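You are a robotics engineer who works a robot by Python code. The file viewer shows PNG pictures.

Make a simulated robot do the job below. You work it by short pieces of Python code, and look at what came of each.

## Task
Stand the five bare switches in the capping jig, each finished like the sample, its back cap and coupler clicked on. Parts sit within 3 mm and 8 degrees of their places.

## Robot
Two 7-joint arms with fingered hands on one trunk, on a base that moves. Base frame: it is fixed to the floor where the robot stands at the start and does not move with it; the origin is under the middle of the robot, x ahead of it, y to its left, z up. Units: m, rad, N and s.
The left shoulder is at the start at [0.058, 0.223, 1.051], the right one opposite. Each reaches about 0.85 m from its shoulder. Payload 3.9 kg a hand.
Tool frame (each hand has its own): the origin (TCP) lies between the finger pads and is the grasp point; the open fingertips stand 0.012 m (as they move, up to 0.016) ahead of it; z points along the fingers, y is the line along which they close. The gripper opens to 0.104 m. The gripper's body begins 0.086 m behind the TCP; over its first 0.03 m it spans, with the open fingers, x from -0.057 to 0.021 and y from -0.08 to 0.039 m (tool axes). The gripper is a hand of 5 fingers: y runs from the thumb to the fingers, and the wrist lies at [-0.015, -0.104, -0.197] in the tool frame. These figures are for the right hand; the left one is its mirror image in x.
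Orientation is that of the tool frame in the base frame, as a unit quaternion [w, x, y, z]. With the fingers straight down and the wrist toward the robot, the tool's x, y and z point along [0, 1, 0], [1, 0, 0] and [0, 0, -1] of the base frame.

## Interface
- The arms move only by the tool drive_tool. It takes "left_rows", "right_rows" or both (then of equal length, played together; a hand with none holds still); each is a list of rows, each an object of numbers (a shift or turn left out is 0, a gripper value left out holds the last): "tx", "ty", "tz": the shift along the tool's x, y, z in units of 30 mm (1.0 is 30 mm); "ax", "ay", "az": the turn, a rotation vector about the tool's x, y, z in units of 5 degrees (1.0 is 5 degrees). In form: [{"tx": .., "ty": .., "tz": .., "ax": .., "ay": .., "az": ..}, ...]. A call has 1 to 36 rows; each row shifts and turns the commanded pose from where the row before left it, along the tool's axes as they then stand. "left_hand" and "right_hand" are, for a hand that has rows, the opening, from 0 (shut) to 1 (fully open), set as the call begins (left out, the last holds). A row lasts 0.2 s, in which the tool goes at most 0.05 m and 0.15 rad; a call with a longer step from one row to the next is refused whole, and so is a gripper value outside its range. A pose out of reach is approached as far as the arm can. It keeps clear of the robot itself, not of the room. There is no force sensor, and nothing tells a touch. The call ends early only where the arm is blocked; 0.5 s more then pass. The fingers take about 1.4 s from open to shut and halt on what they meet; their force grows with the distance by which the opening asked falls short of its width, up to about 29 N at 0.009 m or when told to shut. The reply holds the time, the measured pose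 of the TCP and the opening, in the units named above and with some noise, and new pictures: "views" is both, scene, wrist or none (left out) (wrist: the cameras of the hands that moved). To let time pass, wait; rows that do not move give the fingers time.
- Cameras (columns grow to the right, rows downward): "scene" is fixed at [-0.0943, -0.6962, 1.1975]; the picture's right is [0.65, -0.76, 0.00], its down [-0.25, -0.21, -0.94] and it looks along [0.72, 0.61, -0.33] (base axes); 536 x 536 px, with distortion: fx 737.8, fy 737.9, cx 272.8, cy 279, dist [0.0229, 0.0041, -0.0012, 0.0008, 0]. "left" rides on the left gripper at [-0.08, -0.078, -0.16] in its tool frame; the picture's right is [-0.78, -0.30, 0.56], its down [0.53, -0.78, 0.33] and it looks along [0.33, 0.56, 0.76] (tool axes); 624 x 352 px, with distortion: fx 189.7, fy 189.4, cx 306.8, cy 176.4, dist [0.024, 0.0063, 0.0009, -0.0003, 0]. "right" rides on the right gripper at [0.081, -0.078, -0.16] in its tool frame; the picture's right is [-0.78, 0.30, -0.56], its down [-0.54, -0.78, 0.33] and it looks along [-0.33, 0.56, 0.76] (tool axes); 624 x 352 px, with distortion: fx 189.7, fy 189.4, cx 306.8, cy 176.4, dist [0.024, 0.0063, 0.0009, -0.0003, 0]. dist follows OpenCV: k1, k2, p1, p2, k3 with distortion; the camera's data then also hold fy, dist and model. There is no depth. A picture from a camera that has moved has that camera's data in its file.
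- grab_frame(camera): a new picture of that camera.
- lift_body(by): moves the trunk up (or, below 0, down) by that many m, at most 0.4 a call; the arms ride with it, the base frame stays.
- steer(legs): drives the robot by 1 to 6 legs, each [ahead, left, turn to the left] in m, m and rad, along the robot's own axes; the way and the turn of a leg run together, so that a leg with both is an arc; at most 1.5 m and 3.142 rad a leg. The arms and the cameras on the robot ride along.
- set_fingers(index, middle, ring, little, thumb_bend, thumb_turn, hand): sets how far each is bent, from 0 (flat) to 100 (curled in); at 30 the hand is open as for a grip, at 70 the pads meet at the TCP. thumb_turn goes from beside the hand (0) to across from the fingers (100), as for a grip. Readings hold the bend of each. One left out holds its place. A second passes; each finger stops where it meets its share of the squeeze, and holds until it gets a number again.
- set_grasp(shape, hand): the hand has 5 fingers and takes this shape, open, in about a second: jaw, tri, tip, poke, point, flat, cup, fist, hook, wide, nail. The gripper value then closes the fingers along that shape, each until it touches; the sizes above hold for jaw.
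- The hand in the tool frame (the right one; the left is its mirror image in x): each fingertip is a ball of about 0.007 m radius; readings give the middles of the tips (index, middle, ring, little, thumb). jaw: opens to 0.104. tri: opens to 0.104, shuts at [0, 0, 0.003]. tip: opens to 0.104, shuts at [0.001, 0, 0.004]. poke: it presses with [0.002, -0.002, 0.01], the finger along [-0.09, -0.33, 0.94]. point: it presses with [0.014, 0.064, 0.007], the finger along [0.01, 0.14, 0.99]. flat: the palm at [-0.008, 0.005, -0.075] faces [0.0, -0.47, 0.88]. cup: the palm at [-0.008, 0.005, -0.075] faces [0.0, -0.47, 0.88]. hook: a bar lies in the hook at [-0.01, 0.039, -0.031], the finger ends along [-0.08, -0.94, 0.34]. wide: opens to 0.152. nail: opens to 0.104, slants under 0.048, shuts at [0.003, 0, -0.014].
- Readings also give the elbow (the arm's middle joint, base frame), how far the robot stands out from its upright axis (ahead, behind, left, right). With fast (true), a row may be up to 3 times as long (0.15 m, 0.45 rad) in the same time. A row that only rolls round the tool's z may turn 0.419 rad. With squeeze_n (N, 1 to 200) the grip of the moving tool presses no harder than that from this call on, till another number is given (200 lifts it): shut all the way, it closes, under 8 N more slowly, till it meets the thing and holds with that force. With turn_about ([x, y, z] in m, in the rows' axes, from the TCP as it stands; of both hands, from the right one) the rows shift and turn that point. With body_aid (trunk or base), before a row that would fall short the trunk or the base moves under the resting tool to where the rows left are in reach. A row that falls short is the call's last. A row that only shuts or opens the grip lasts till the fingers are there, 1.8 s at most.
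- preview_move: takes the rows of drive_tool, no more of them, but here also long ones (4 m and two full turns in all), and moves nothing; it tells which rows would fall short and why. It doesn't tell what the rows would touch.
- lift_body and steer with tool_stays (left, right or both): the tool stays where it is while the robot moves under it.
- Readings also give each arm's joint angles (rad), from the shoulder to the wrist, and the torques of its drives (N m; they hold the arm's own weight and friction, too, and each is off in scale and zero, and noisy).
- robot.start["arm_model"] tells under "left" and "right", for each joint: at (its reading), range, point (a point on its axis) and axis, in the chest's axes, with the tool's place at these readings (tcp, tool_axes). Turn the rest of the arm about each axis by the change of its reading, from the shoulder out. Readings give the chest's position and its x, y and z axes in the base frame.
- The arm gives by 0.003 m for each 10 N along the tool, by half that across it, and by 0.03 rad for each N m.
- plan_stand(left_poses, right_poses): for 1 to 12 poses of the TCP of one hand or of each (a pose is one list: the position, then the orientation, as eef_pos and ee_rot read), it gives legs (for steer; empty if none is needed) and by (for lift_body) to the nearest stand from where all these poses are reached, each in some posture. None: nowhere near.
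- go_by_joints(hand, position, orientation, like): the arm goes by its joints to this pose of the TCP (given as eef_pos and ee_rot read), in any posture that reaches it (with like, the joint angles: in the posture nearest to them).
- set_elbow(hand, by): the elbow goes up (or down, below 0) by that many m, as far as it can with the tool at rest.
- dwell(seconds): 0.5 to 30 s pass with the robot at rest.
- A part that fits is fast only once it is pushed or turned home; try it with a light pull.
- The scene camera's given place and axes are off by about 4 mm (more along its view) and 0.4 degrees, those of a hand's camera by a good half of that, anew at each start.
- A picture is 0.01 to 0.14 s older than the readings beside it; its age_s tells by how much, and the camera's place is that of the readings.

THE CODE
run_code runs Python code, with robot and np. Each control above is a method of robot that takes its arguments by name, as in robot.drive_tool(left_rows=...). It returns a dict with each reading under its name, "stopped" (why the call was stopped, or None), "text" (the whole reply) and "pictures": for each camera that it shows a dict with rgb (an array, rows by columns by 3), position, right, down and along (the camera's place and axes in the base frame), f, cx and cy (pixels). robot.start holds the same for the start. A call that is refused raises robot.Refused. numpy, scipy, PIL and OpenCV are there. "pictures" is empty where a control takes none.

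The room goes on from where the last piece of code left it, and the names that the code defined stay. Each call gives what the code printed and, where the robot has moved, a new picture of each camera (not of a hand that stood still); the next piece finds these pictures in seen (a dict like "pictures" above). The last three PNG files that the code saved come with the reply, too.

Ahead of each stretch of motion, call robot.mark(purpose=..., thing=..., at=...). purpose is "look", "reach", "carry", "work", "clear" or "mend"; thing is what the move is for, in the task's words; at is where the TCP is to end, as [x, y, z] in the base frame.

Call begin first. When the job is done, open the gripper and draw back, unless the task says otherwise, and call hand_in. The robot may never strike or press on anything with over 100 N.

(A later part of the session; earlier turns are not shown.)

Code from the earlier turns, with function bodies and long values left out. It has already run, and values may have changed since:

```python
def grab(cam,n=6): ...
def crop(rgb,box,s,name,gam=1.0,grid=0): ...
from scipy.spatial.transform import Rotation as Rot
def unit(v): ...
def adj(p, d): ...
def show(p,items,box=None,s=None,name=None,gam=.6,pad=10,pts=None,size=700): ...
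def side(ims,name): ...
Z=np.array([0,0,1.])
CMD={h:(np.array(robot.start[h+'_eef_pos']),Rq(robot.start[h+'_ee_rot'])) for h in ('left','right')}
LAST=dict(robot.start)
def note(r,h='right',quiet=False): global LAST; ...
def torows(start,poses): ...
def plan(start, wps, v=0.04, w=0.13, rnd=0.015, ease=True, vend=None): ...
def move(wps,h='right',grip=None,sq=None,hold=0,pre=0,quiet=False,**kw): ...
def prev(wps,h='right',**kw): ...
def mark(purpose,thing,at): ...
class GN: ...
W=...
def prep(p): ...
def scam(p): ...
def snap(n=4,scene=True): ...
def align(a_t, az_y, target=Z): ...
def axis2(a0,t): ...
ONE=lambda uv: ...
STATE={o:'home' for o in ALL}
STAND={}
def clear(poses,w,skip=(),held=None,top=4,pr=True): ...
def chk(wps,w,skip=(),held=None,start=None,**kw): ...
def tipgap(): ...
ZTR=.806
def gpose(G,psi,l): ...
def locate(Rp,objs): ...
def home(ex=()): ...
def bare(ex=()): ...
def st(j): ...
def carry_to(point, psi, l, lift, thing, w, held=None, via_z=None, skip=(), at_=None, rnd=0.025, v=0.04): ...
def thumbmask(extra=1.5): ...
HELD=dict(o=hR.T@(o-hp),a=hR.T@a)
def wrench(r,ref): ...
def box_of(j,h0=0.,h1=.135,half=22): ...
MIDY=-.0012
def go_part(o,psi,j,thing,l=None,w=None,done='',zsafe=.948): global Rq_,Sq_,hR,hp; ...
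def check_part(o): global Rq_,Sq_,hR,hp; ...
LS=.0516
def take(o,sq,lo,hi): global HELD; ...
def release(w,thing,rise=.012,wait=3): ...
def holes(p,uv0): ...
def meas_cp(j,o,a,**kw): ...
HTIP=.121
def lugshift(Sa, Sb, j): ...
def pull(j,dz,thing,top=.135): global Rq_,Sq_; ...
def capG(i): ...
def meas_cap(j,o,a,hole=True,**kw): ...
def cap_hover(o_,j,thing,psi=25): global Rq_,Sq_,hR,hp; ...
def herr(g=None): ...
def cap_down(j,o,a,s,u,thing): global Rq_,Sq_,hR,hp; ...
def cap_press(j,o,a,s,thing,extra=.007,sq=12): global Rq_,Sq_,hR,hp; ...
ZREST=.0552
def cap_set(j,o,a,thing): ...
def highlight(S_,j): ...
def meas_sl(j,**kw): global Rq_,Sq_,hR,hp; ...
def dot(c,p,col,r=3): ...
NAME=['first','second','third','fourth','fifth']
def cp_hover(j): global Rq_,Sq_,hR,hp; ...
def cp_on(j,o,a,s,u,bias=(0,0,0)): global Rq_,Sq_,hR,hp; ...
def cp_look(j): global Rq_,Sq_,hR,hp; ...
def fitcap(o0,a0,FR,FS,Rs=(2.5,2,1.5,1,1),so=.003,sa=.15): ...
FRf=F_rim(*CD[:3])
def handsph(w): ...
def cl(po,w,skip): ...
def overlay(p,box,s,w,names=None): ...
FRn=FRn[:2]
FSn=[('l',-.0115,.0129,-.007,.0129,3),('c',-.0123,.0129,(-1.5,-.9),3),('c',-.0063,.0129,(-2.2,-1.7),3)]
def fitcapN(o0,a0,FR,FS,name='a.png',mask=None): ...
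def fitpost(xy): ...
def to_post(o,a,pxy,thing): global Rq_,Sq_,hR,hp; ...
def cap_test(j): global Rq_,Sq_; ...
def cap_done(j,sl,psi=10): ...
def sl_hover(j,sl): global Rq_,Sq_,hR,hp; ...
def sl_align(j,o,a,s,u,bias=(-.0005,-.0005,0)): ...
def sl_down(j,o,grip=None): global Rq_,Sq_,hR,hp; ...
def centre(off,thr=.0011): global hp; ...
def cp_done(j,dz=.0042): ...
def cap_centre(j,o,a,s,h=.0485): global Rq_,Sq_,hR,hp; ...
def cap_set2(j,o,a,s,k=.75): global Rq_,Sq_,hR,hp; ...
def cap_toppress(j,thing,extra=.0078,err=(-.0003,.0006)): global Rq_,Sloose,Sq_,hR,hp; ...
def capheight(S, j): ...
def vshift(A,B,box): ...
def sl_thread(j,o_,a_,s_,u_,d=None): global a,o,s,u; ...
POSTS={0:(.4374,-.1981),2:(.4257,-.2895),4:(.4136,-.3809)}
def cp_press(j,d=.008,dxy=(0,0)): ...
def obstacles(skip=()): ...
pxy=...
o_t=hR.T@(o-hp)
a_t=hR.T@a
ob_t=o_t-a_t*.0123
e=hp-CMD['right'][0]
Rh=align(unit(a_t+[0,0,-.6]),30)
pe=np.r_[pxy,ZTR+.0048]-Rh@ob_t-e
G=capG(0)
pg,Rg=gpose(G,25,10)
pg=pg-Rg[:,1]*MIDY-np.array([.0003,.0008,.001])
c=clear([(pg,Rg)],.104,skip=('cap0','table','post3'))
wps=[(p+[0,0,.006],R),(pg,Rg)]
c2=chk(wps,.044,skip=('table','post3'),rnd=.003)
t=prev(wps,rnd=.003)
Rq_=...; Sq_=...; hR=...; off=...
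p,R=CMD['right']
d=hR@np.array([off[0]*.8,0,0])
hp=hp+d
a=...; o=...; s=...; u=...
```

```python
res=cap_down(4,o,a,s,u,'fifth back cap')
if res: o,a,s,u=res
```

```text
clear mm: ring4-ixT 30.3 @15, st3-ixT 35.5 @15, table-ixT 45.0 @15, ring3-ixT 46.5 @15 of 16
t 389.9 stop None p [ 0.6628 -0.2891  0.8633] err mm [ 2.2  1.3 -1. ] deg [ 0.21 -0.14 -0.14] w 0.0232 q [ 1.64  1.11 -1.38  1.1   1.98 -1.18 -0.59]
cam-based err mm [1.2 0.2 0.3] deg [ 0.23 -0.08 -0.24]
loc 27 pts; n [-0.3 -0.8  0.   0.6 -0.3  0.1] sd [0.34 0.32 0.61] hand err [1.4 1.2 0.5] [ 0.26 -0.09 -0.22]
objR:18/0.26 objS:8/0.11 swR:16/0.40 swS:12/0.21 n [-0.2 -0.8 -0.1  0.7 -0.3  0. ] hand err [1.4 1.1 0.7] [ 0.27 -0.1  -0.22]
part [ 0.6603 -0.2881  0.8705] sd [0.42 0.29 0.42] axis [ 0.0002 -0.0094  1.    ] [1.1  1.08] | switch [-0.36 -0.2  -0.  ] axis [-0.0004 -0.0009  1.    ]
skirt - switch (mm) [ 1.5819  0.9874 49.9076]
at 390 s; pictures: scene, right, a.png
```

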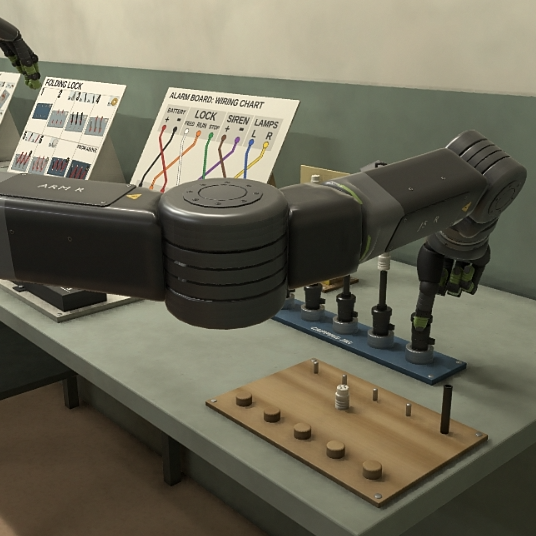

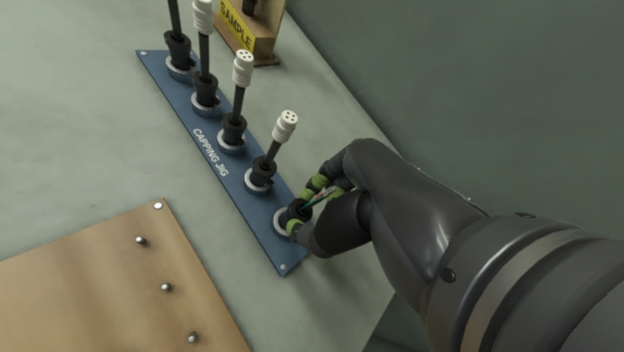

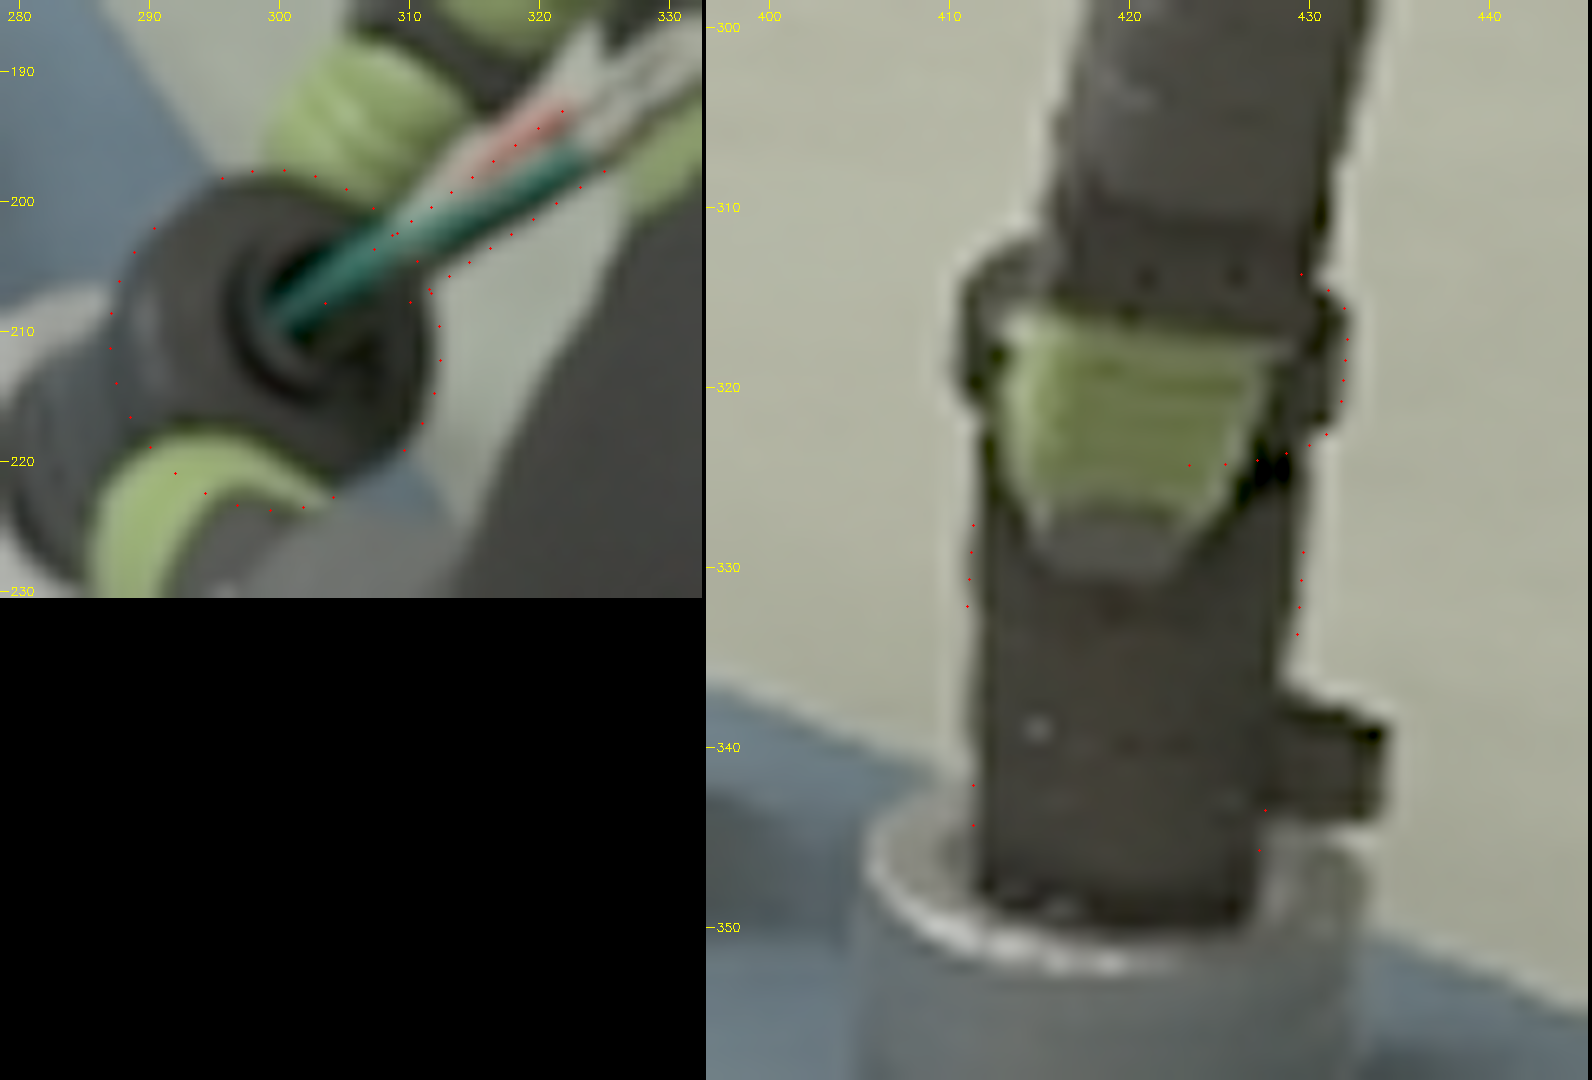

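```python
o,a,s,u=cap_set2(4,o,a,s,k=.85)
```

```text
in hand {'o': array([ 0.0028, -0.0012, -0.0052]), 'a': array([ 0.1648, -0.0051, -0.9863])}
t 391.2 stop None p [ 0.6597 -0.2898  0.8578] err mm [0.1 1.3 0.9] deg [-0.18  0.14 -0.29] w 0.0232 q [ 1.62  1.11 -1.38  1.11  1.97 -1.17 -0.59]
cam-based err mm [-0.2  0.4 -0.1] deg [-0.21  0.11 -0.27]
loc 24 pts; n [ 0.9 -1.1  0.3  0.8  0.7  0.1] sd [0.34 0.31 0.61] hand err [1.2 0.7 0.5] [-0.2   0.05 -0.26]
objR:16/0.16 objS:9/0.11 swR:19/0.46 swS:11/0.18 n [ 0.9 -1.   0.2  1.   0.9 -0. ] hand err [1.2 0.7 0.6] [-0.2   0.03 -0.26]
part [ 0.6592 -0.2892  0.8634] sd [0.43 0.29 0.42] axis [0.0012 0.0053 1.    ] [1.1  1.08] | switch [-0.19 -0.15 -0.  ] axis [-0.0003 -0.0008  1.    ]
skirt - switch (mm) [ 0.3748 -0.2537 42.808 ]
at 391 s; pictures: scene, right, a.png
```

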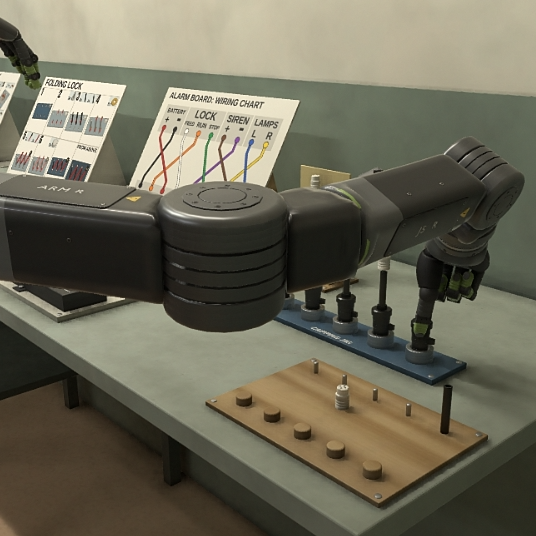

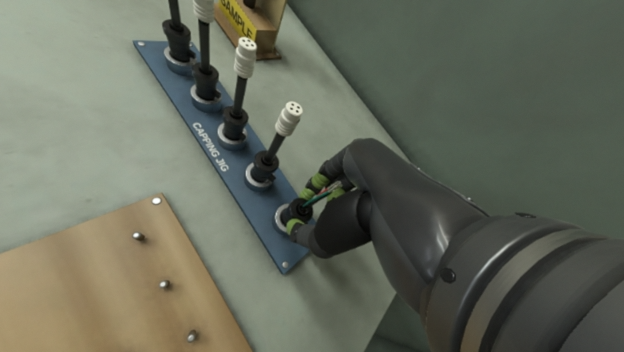

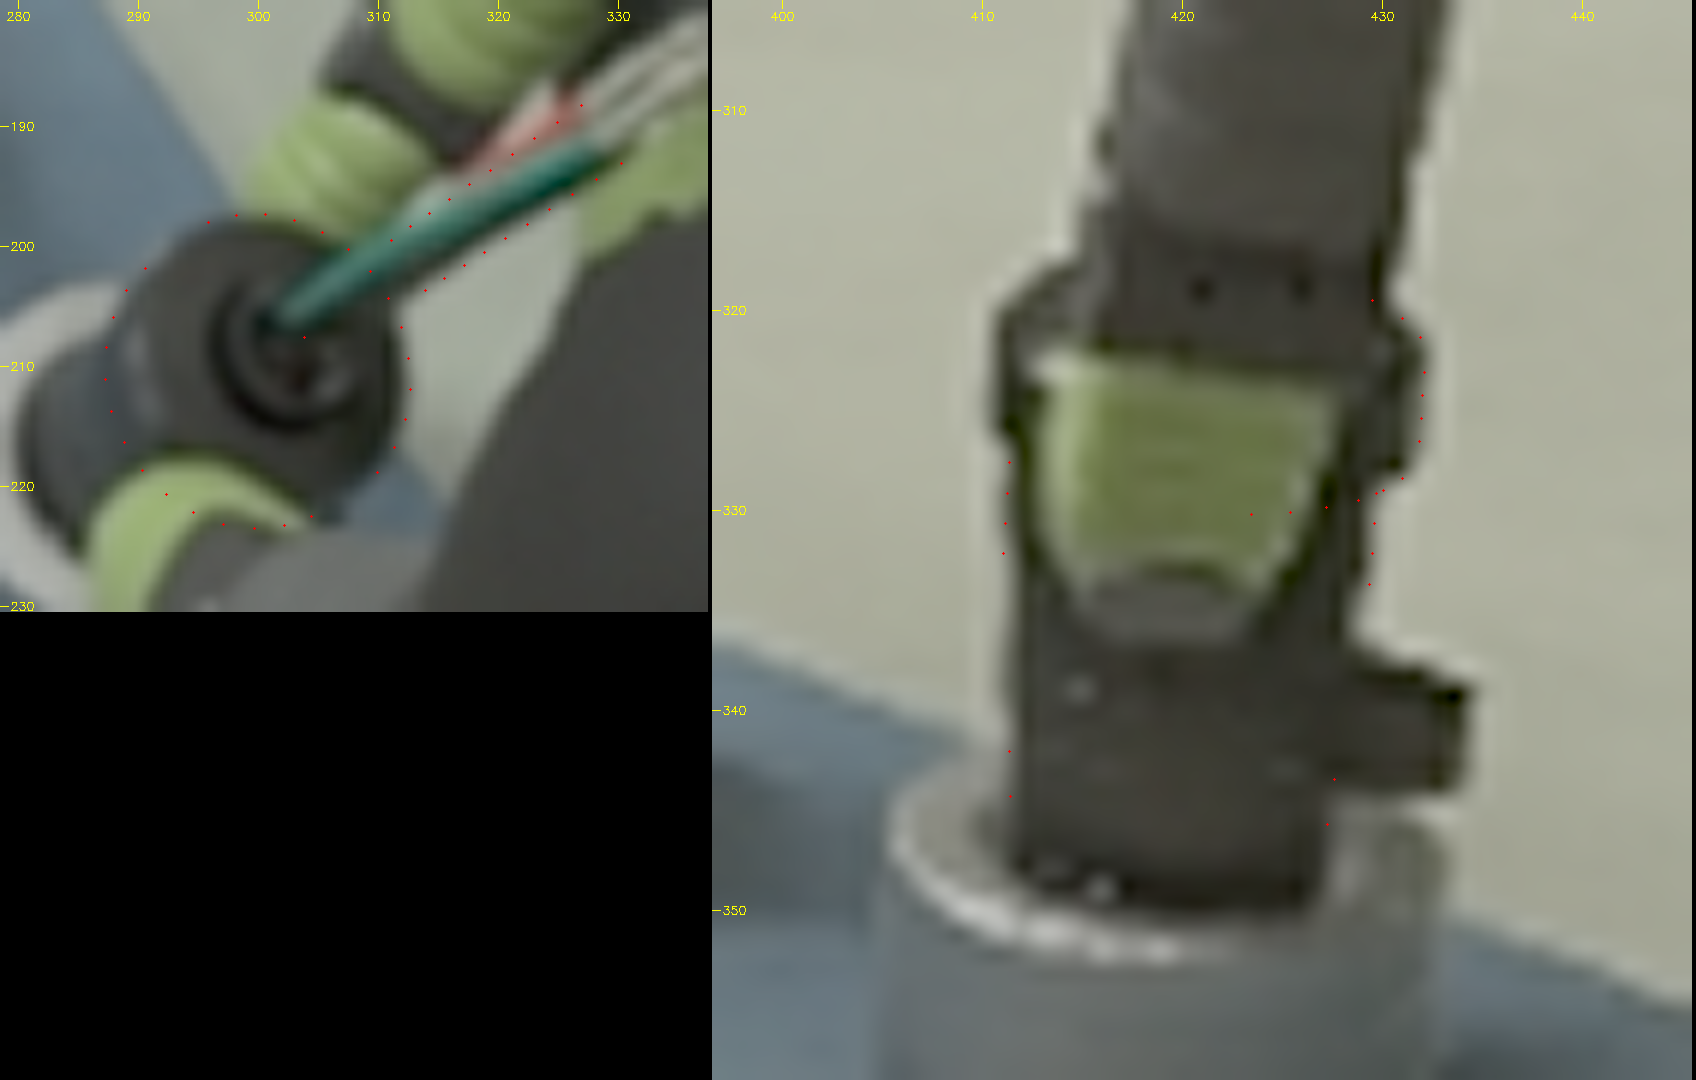

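```python
def cap_toppress(j,thing,extra=.0078,err=(-.0003,.0006),R=None):
    global Rq_,Sq_,hp,hR,Sloose
    p,R0=CMD['right']; R=R0 if R is None else R; top=st(j)+[0,0,ZREST]
    tgt=lambda dz: top+[0,0,dz]-R@np.array([.0005,-.0008,.003])-np.r_[err,0]
    end=tgt(-extra)-np.array([.33,.1,0])*(extra+.002)
    mark('work','press the '+thing+' home',end)
    move([(tgt(.0075),R)],grip=.032/.104,pre=3,v=.01,quiet=True)
    Sloose=prep(grab('scene',6)); ref=dict(LAST)
    move([(tgt(.002),R),(end,R)],grip=.008/.104,sq=6,pre=3,v=.003,hold=2,rnd=.001)
    print('force',wrench(LAST,ref),tipgap(),LAST['right_fingertips'][0],LAST['right_fingertips'][4])
    Rq_,Sq_=snap(6); hp,hR=locate(Rq_,home()+bare([j])+['ring%d'%k for k in range(5) if k>=j-2])
    print('ball - loose cap top',((hp+hR@tipgap()[1]-top)*1000).round(1),'loose',capheight(Sloose,j),'pressed',capheight(Sq_,j))
    side([crop(Rq_['rgb'],(270,175,345,250),8,None,.55,10),crop(Sloose['rgb'],box_of(j,.02,.07,17),18,None,.55,10),crop(Sq_['rgb'],box_of(j,.02,.07,17),18,None,.55,10)],'a.png')
Rp_=align(unit([.17,-.04,-.985]),25); print((Rp_.T@Z),np.degrees(Rot.from_matrix(Rp_@CMD['right'][1].T).as_rotvec()))
cap_toppress(4,'fifth back cap',err=(.0008,.0008),R=Rp_)
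```

```text
[ 0.1699 -0.04   -0.9846] [-0.5688  1.8366 -0.0039]
t 397.7 stop None p [ 0.6594 -0.2869  0.8689] err mm [ 3.1  4.2 10.2] deg [-0.02 -0.62 -0.19] w 0.0087 q [ 1.67  1.1  -1.41  1.1   1.96 -1.2  -0.57]
force [ 2.1  2.2 12.8] (np.float64(0.0196), array([ 0.0013, -0.0012,  0.0024])) [0.0015, 0.0086, 0.0028] [0.0011, -0.011, 0.002]
cam-based err mm [ 2.5  3.  11.3] deg [ 0.05 -0.63 -0.23]
loc 37 pts; n [-0.3 -0.2  0.7  0.  -0.  -0.1] sd [0.34 0.32 0.52] hand err [ 2.7  3.4 10.7] [ 0.05 -0.63 -0.23]
ball - loose cap top [-1.9  2.1  3.6] loose [np.float64(42.84), np.float64(42.83)] pressed [np.float64(41.53), np.float64(41.37)]
at 398 s; pictures: scene, right, a.png
```

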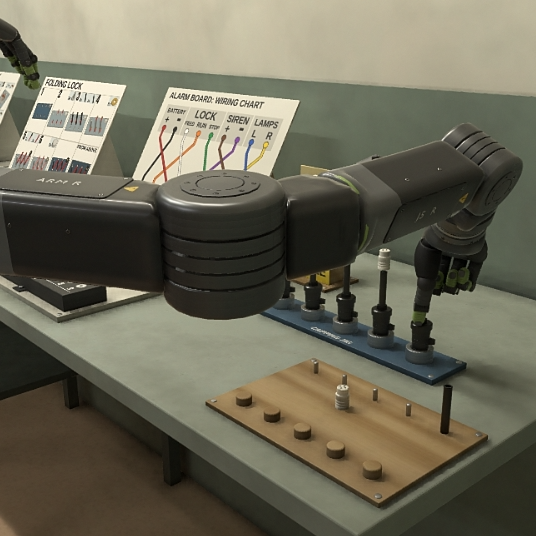

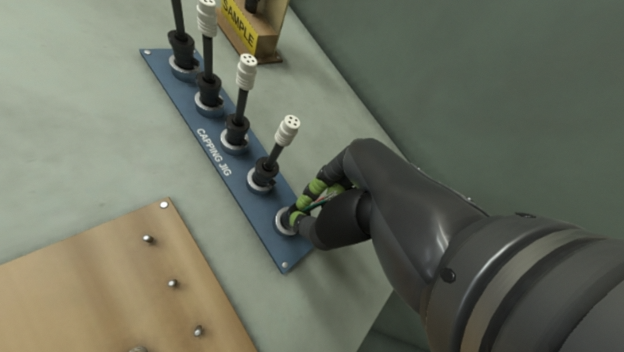

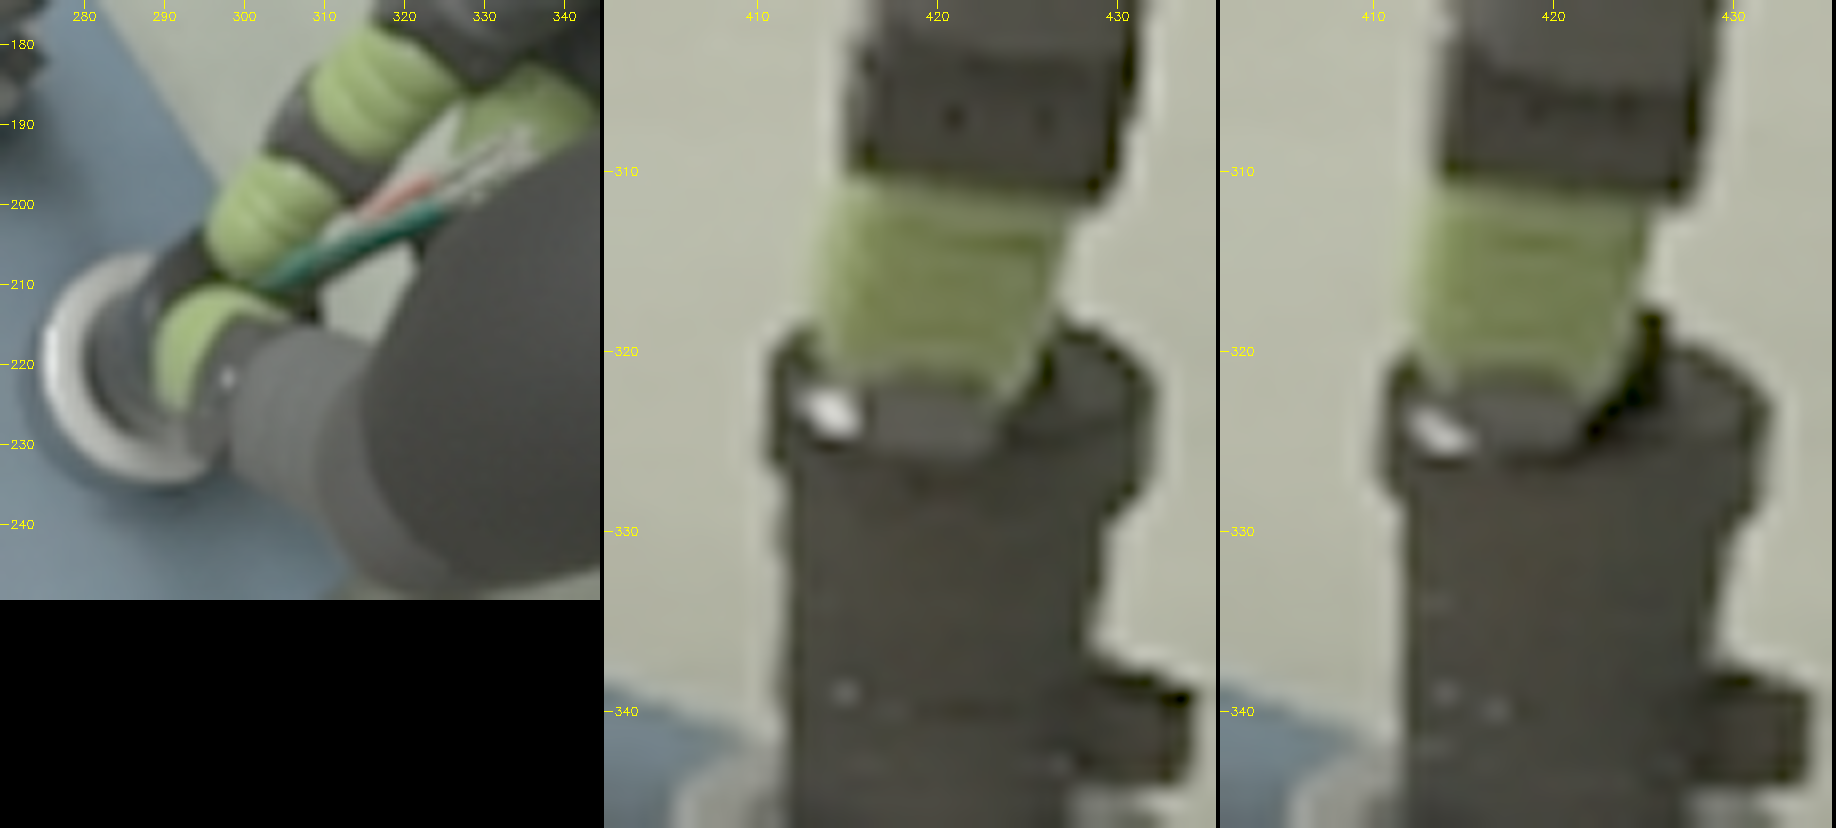

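```python
cap_test(4)
```

```text
t 402.1 stop None p [ 0.66   -0.2904  0.8568] err mm [-0.4  0.3 -0.2] deg [-0.22 -0.09 -0.14] w 0.0211 q [ 1.65  1.09 -1.41  1.09  1.96 -1.2  -0.58]
(np.float64(0.0348), array([ 0.0001, -0.0007,  0.0033]))
cam-based err mm [-0.1 -0.1  1.2] deg [-0.09 -0.07 -0.29]
t 403.2 stop None p [ 0.6606 -0.2905  0.8632] err mm [0.2 0.2 0.2] deg [-0.06 -0.04 -0.3 ] w 0.0209 q [ 1.66  1.09 -1.4   1.09  1.95 -1.21 -0.57]
cam-based err mm [ 0.7  0.4 -0. ] deg [-0.18 -0.08 -0.33]
switch came up by 3.7 mm
at 403 s; pictures: scene, right, b.png
```

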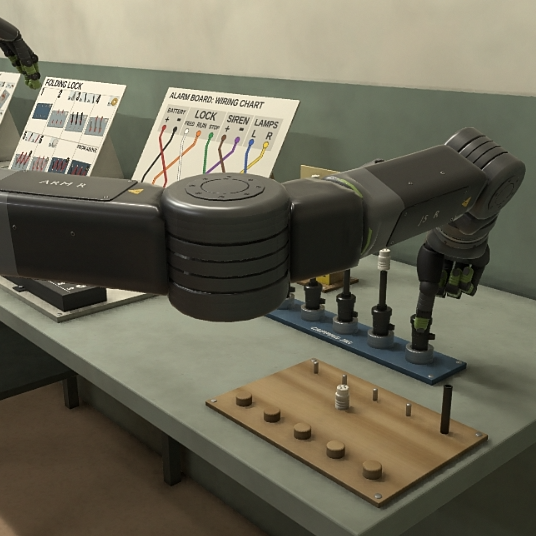

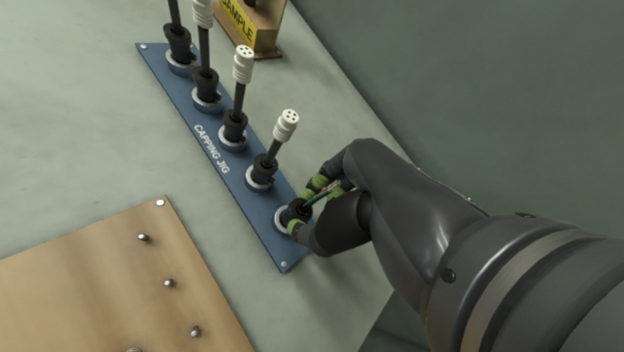

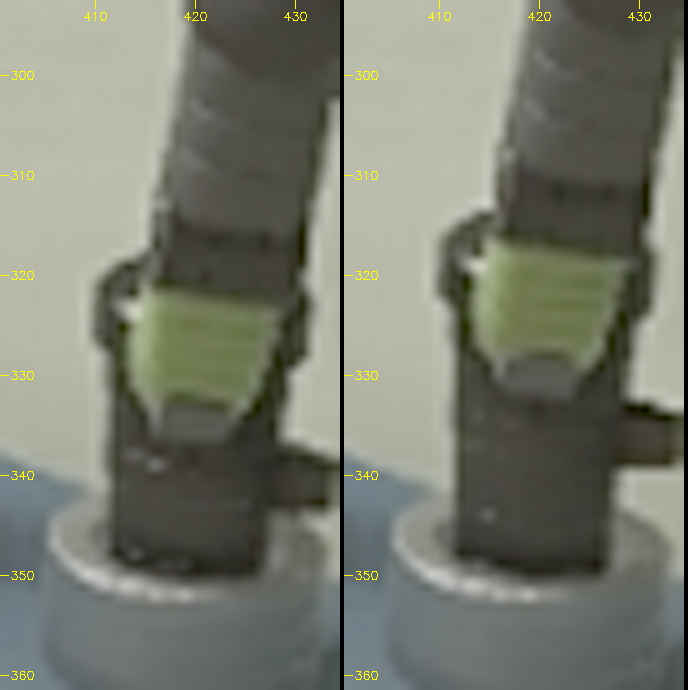

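```python
def cap_done(j,sl,psi=10,dz=.0055):
    p,R=CMD['right']; mark('work',NAME[j]+' back cap',p-[0,0,dz])
    move([(p-[0,0,dz],R)],v=.004,quiet=True)
    STAND[j]='cap'
    release(.034,NAME[j]+' back cap',rise=.018)
    wps=go_part(sl,psi,j,NAME[j]+' sleeve')
    if wps:
        move(wps,rnd=.015,grip=.021/.104); return check_part(sl)
off=cap_done(4,'sl4',dz=.0066)
```

```text
clear mm: st4-mD 4.6 @0, st3-ixP 38.2 @0, pin3-ixT 44.0 @56, ring4-ixT 59.5 @0 of 57
9 rows: every row is in reach
right fingertips at the last pose, as now bent (base frame): [[0.55, -0.391, 0.851], [0.525, -0.409, 0.902], [0.525, -0.426, 0.909], [0.526, -0.437, 0.914], [0.502, -0.399, 0.852]]
t 410.0 stop None p [ 0.5279 -0.3966  0.8546] err mm [ 2.3 -0.2  0.1] deg [-0.   -0.35 -0.18] w 0.0208 q [ 1.6   1.57 -1.44  1.41  1.96 -1.03 -0.53]
cam-based err mm [ 1.6 -1.   0.1] deg [ 0.06 -0.29 -0.23]
loc 12 pts; n [-0.2 -0.7 -0.2  0.4 -0.3  0.3] sd [0.45 0.32 0.6 ] hand err [ 1.8 -0.3  0.5] [ 0.09 -0.3  -0.23]
part - pinch (tool mm) [ 1.  -2.2  0.4] gap 0.0348 elbow [0.1427, -0.3433, 1.0486]
at 410 s; pictures: scene, right, a.png
```

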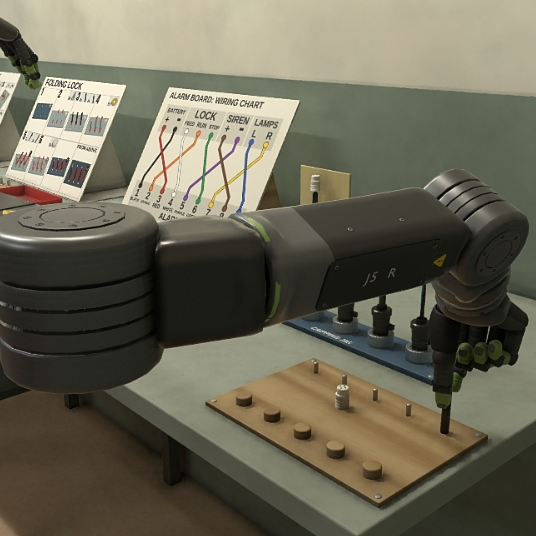

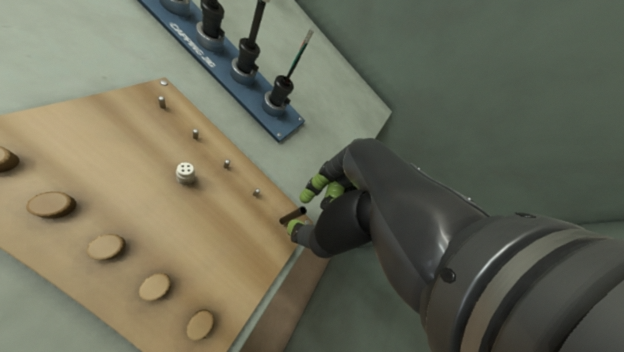

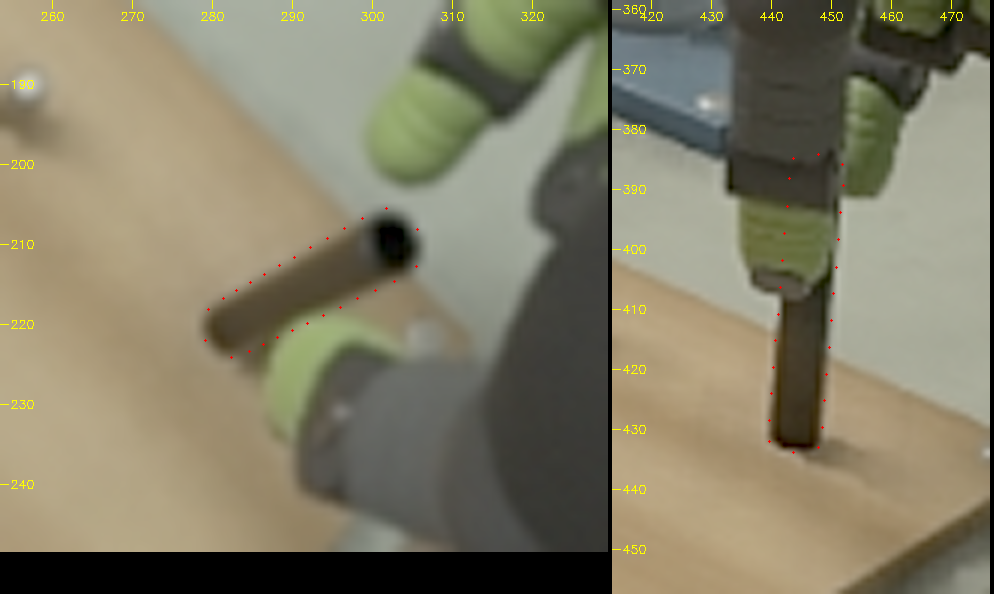

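```python
j=4
centre(off*[.8,.75,1])
if take('sl4',4,.016,.026):
    HELD['a']=unit(HELD['a']+[0,.045,0])
    held=[(HELD['o']-HELD['a']*h,.0043) for h in (.015,.03,.047)]
    if carry_to(st(j)+[-.0003,-.001,HTIP+LS+.0035],10,5,.075,'fifth sleeve',.008,held=held,skip=('table',)):
        print(LAST['right_elbow'],tipgap())
        o,a,s,u=meas_sl(j)
```

```text
t 412.8 stop None p [ 0.5255 -0.3956  0.8546] err mm [1.7 0.3 0.1] deg [ 0.07 -0.26 -0.11] w 0.0042 q [ 1.6   1.58 -1.44  1.42  1.96 -1.02 -0.53]
tips 0.0167 [ 0.0009 -0.0031  0.003 ] [0.0012, 0.0053, 0.004] [0.0007, -0.0114, 0.0021]
clear mm: pin4-held 0.7 @0, st4-held 5.0 @54, pin3-held 41.2 @0, st3-held 50.7 @54 of 55
9 rows: every row is in reach
right fingertips at the last pose, as now bent (base frame): [[0.669, -0.287, 0.979], [0.658, -0.304, 1.035], [0.658, -0.321, 1.041], [0.66, -0.332, 1.046], [0.652, -0.291, 0.98]]
NOT MOVED
at 413 s; pictures: scene, right
```

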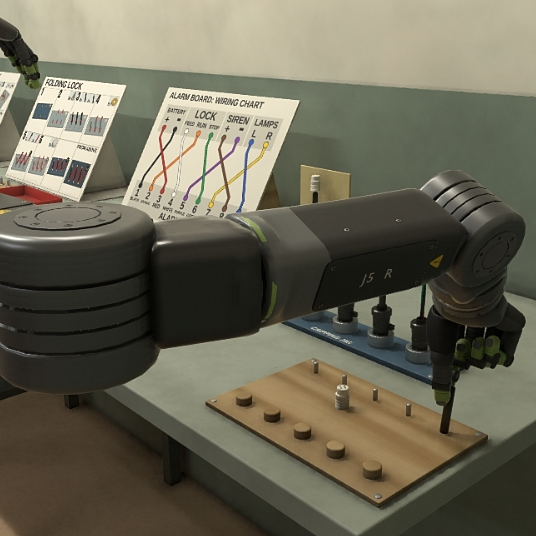

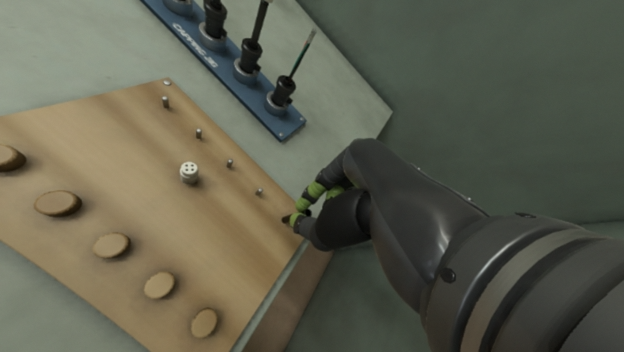

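```python
Rq_,Sq_=snap(6); hp,hR=locate(Rq_,home()+['ring3','ring4','ring2'])
side([crop(Rq_['rgb'],(270,185,325,240),14,None,.5,10),crop(Sq_['rgb'],(425,370,475,440),12,None,.5,10)],'a.png')
```

```text
cam-based err mm [0.6 1.2 0.1] deg [ 0.03 -0.32 -0.15]
loc 54 pts; n [ 0.  -0.3  1.  -0.9  0.3 -0.1] sd [0.35 0.32 0.42] hand err [ 1.3  1.1 -0.5] [-0.01 -0.3  -0.18]
at 413 s; pictures: a.png
```

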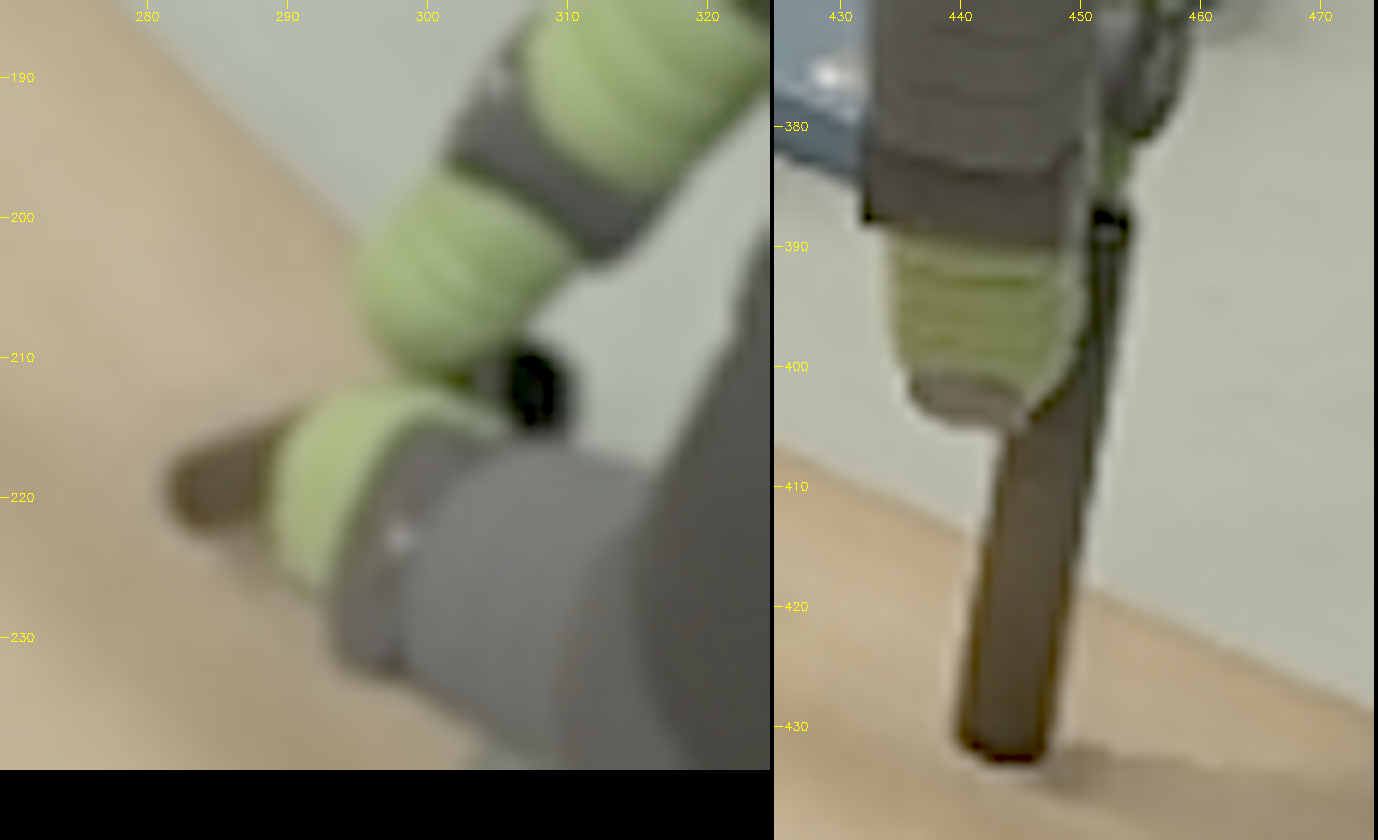

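```python
p,R=CMD['right']; mark('mend','fifth sleeve',p)
move([],grip=.020/.104,hold=3); STATE['sl4']='home'
def fitsleeve(i):
    g=GN(); g.var('b',np.r_[W['sl%d'%i],ZTR],[.0008,.0008,.0004]); g.var('t',[0,0],.06); g.var('br',[0],.25); g.var('bs',[0],.25)
    cam=adj(Rq_,W['R']+locate.n)
    FR=[('l',.003,.0042,.049,.0042,16),('c',0,.0042,(-1.4,1.4),6),('c',LS,.0042,(1.8,4.5),8)]; FS=[('l',.003,.0042,.022,.0042,10),('l',.026,.0042,.046,.0042,6,(1,)),('c',0,.0042,'near',4)]
    g.edge(['b','t'],lambda b,t:(cam,b,axis2(Z,t),FR),'R','br',mask=thumbmask()); g.edge(['b','t'],lambda b,t:(scam(Sq_),b,axis2(Z,t),FS),'S','bs',mask=ONE)
    g.solve((3,2,1.5,1,1)); b=g.x['b']; a=axis2(Z,g.x['t'])
    print([(t['n'],round(t['rms'],2)) for t in g.T],'foot',b,'axis',a)
    side([show(cam,[(b,a,FR)],pad=15,size=650),show(scam(Sq_),[(b,a,FS)],pad=15,size=650)],'a.png'); return b,a
Rq_,Sq_=snap(6); hp,hR=locate(Rq_,home(['sl4'])+['ring3','ring4','ring2'])
b_,a_=fitsleeve(4); off=hR.T@(b_+a_*(LS-.006)-hp)-tipgap()[1]; print('sleeve - pinch',off*1000,tipgap())
```

```text
t 414.4 stop None p [ 0.5253 -0.3961  0.854 ] err mm [ 1.5 -0.2 -0.5] deg [-0.02 -0.19 -0.18] w 0.0238 q [ 1.6   1.58 -1.44  1.42  1.96 -1.02 -0.53]
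cam-based err mm [0.4 0.8 0.6] deg [-0.03 -0.23 -0.22]
loc 50 pts; n [ 0.5  0.6  1.2 -1.1  0.5 -0.4] sd [0.36 0.3  0.41] hand err [ 0.8 -0.4 -0.3] [-0.09 -0.19 -0.25]
[(39, np.float64(0.11)), (30, np.float64(0.11))] foot [ 0.5249 -0.3952  0.8059] axis [-0.0023  0.0012  1.    ]
sleeve - pinch [ 0.9255  0.7391 -0.9314] (np.float64(0.036599999999999994), array([-0.0001, -0.0003,  0.0037]))
at 414 s; pictures: scene, right, a.png
```

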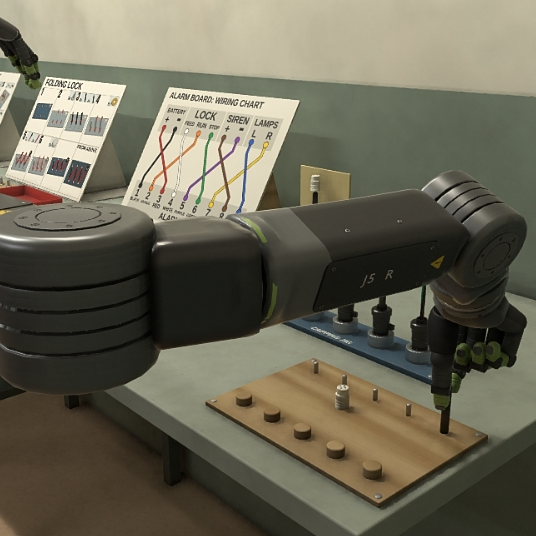

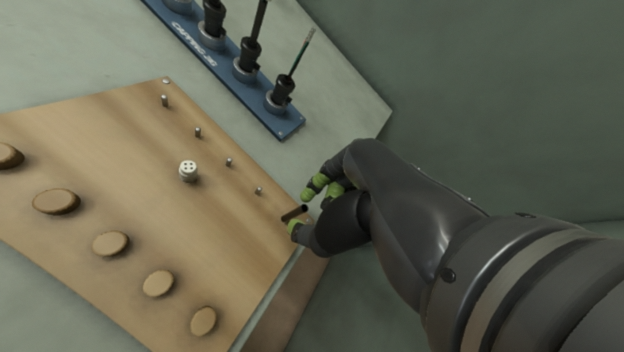

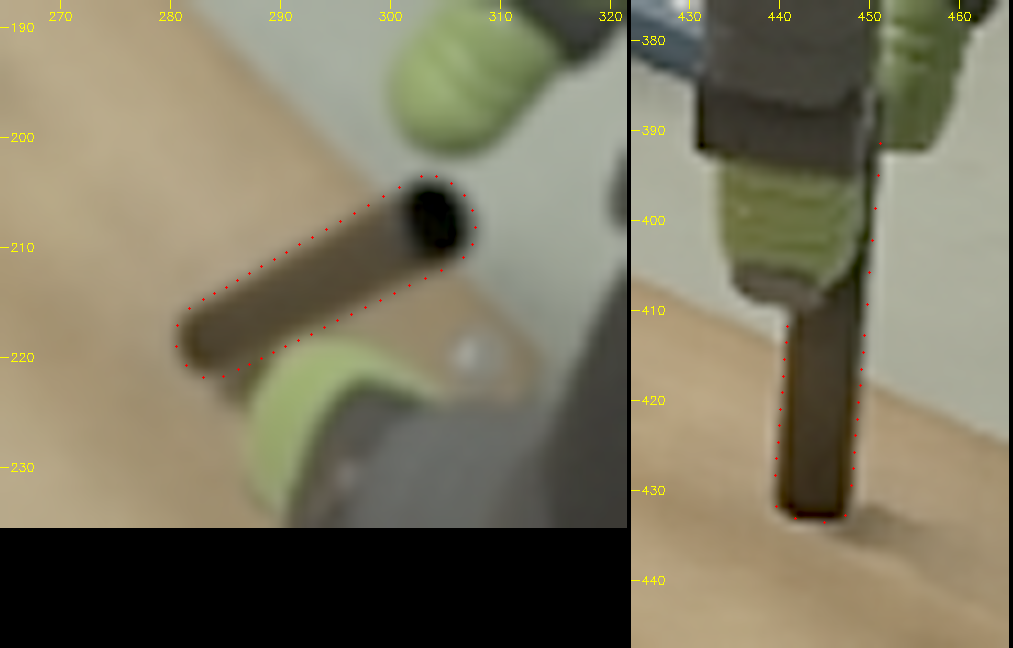

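```python
W['sl4']=b_[:2].copy()
p,R=CMD['right']; d=hR@np.array([-.0005,0,0]); d[2]=0
move([(p+d,R)],quiet=True); hp=hp+d
ok=take('sl4',4,.0175,.026)
Rq_,Sq_=snap(6); hp,hR=locate(Rq_,home()+['ring3','ring4','ring2'])
side([crop(Rq_['rgb'],(270,185,325,240),14,None,.5,10),crop(Sq_['rgb'],(425,370,475,440),12,None,.5,10)],'a.png')
```

```text
t 416.1 stop None p [ 0.5254 -0.396   0.8541] err mm [ 1.6  0.4 -0.4] deg [-0.02 -0.19 -0.18] w 0.0085 q [ 1.6   1.58 -1.44  1.42  1.96 -1.02 -0.53]
tips 0.0195 [ 0.0003 -0.0011  0.0024] [0.0011, 0.0087, 0.0034] [-0.0005, -0.0108, 0.0015]
cam-based err mm [0.4 1.4 0.7] deg [-0.02 -0.24 -0.22]
loc 55 pts; n [ 0.5  0.6  1.1 -1.2  0.5 -0.2] sd [0.36 0.3  0.41] hand err [ 0.8  0.2 -0.1] [-0.08 -0.2  -0.25]
at 416 s; pictures: scene, right, a.png
```

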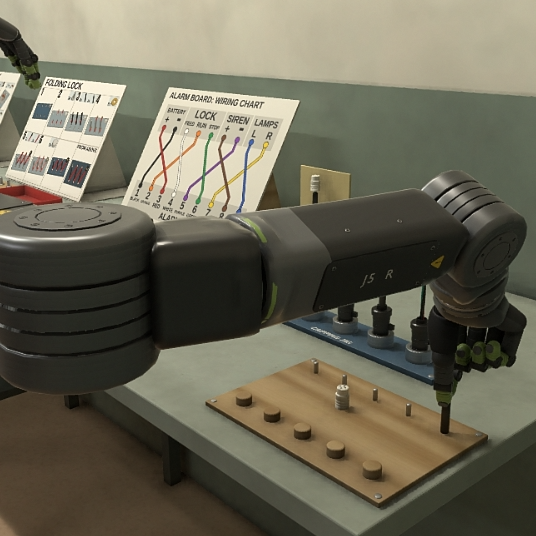

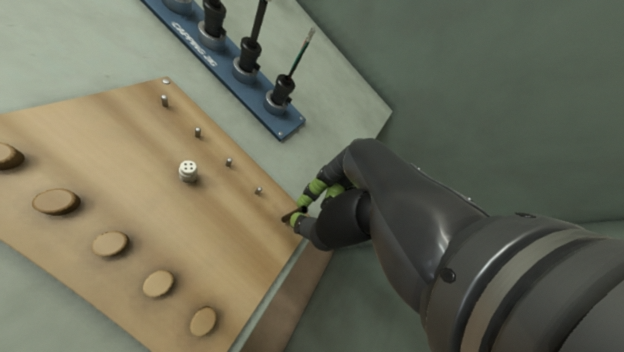

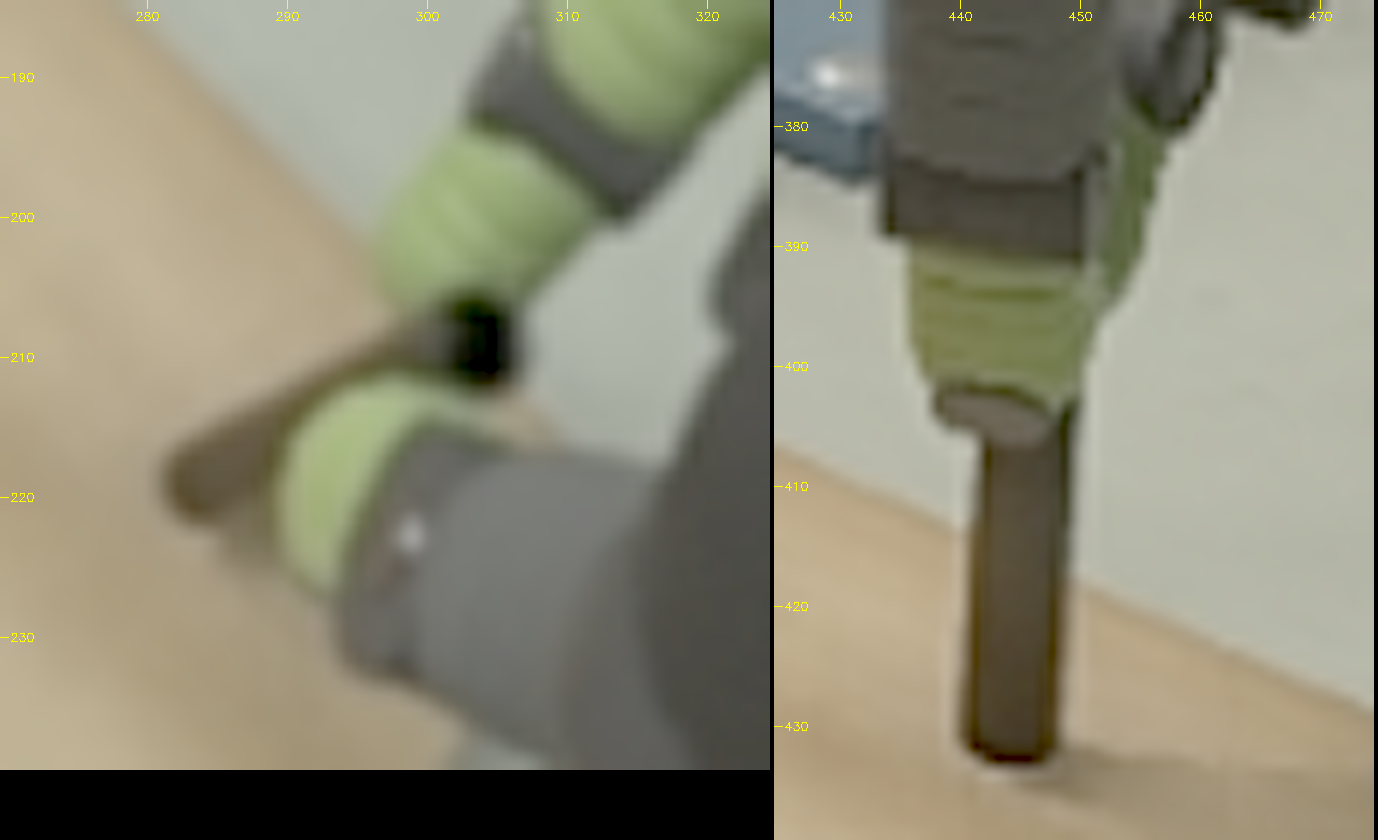

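```python
HELD['a']=unit(HELD['a']+[0,.04,0])
held=[(HELD['o']-HELD['a']*h,.0043) for h in (.015,.03,.047)]
if ok and carry_to(st(j)+[-.0003,-.001,HTIP+LS+.0035],10,5,.075,'fifth sleeve',.008,held=held,skip=('table','pin4')):
    print(LAST['right_elbow'],tipgap())
    o,a,s,u=meas_sl(j)
```

```text
clear mm: pin4-held -0.4 @0, st4-held 5.0 @54, pin3-held 40.0 @0, st3-held 50.7 @54 of 55
9 rows: every row is in reach
right fingertips at the last pose, as now bent (base frame): [[0.67, -0.287, 0.978], [0.657, -0.304, 1.03], [0.657, -0.321, 1.037], [0.657, -0.333, 1.042], [0.65, -0.292, 0.979]]
NOT MOVED
at 416 s; pictures: scene
```

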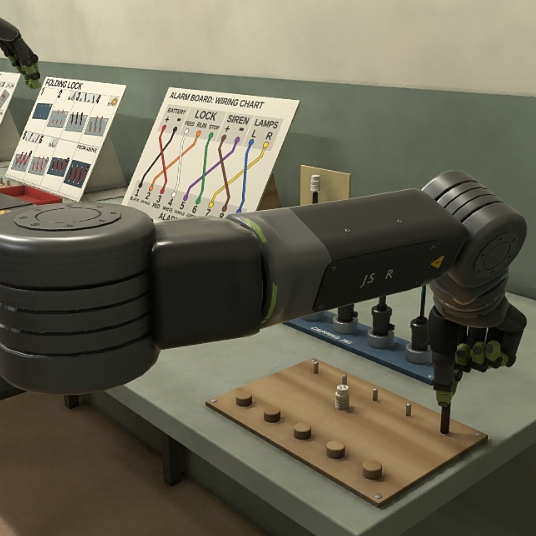

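```python
_o4=obstacles
def obstacles(skip=()):
    C,K=_o4(skip); return [c for c in C if c[4] not in skip],K
if ok and carry_to(st(j)+[-.0003,-.001,HTIP+LS+.0035],10,5,.075,'fifth sleeve',.008,held=held,skip=('table','pin4')):
    print(LAST['right_elbow'],tipgap())
    o,a,s,u=meas_sl(j)
```

```text
clear mm: st4-held 5.0 @54, pin3-held 40.0 @0, st3-held 50.7 @54, pin2-held 85.9 @0 of 55
9 rows: every row is in reach
right fingertips at the last pose, as now bent (base frame): [[0.67, -0.287, 0.978], [0.657, -0.304, 1.03], [0.657, -0.321, 1.037], [0.657, -0.333, 1.042], [0.65, -0.292, 0.979]]
t 418.3 stop None p [ 0.6616 -0.2902  0.9809] err mm [ 1.4  0.9 -0.6] deg [-0.14  0.16 -0.2 ] w 0.0048 q [ 1.89  1.18 -1.37  1.31  1.71 -1.24 -0.12]
[0.2689, -0.3252, 1.073] (np.float64(0.0179), array([ 0.0006, -0.0003,  0.0032]))
cam-based err mm [ 1.   1.2 -1.5] deg [-0.05  0.08 -0.24]
loc 79 pts; n [ 0.5 -0.2 -0.6  0.8 -0.4 -0.9] sd [0.38 0.39 0.4 ] hand err [ 1.1  1.2 -0.6] [-0.05  0.07 -0.17]
objR:24/0.16 objS:31/0.14 swR:29/0.29 swS:51/0.21 n [ 0.3 -0.3 -0.1  0.1  0.6 -0.2] hand err [ 1.3  1.1 -1.1] [-0.08  0.06 -0.24]
part [ 0.6602 -0.2888  0.9849] sd [0.54 0.33 0.33] axis [-0.009   0.012   0.9999] [0.72 0.46] | switch [-0.21 -0.15  0.11] axis [-0.0011 -0.0006  1.    ]
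sleeve foot - tip [ 1.9663 -0.3307  3.7158]
at 418 s; pictures: scene, right, a.png
```

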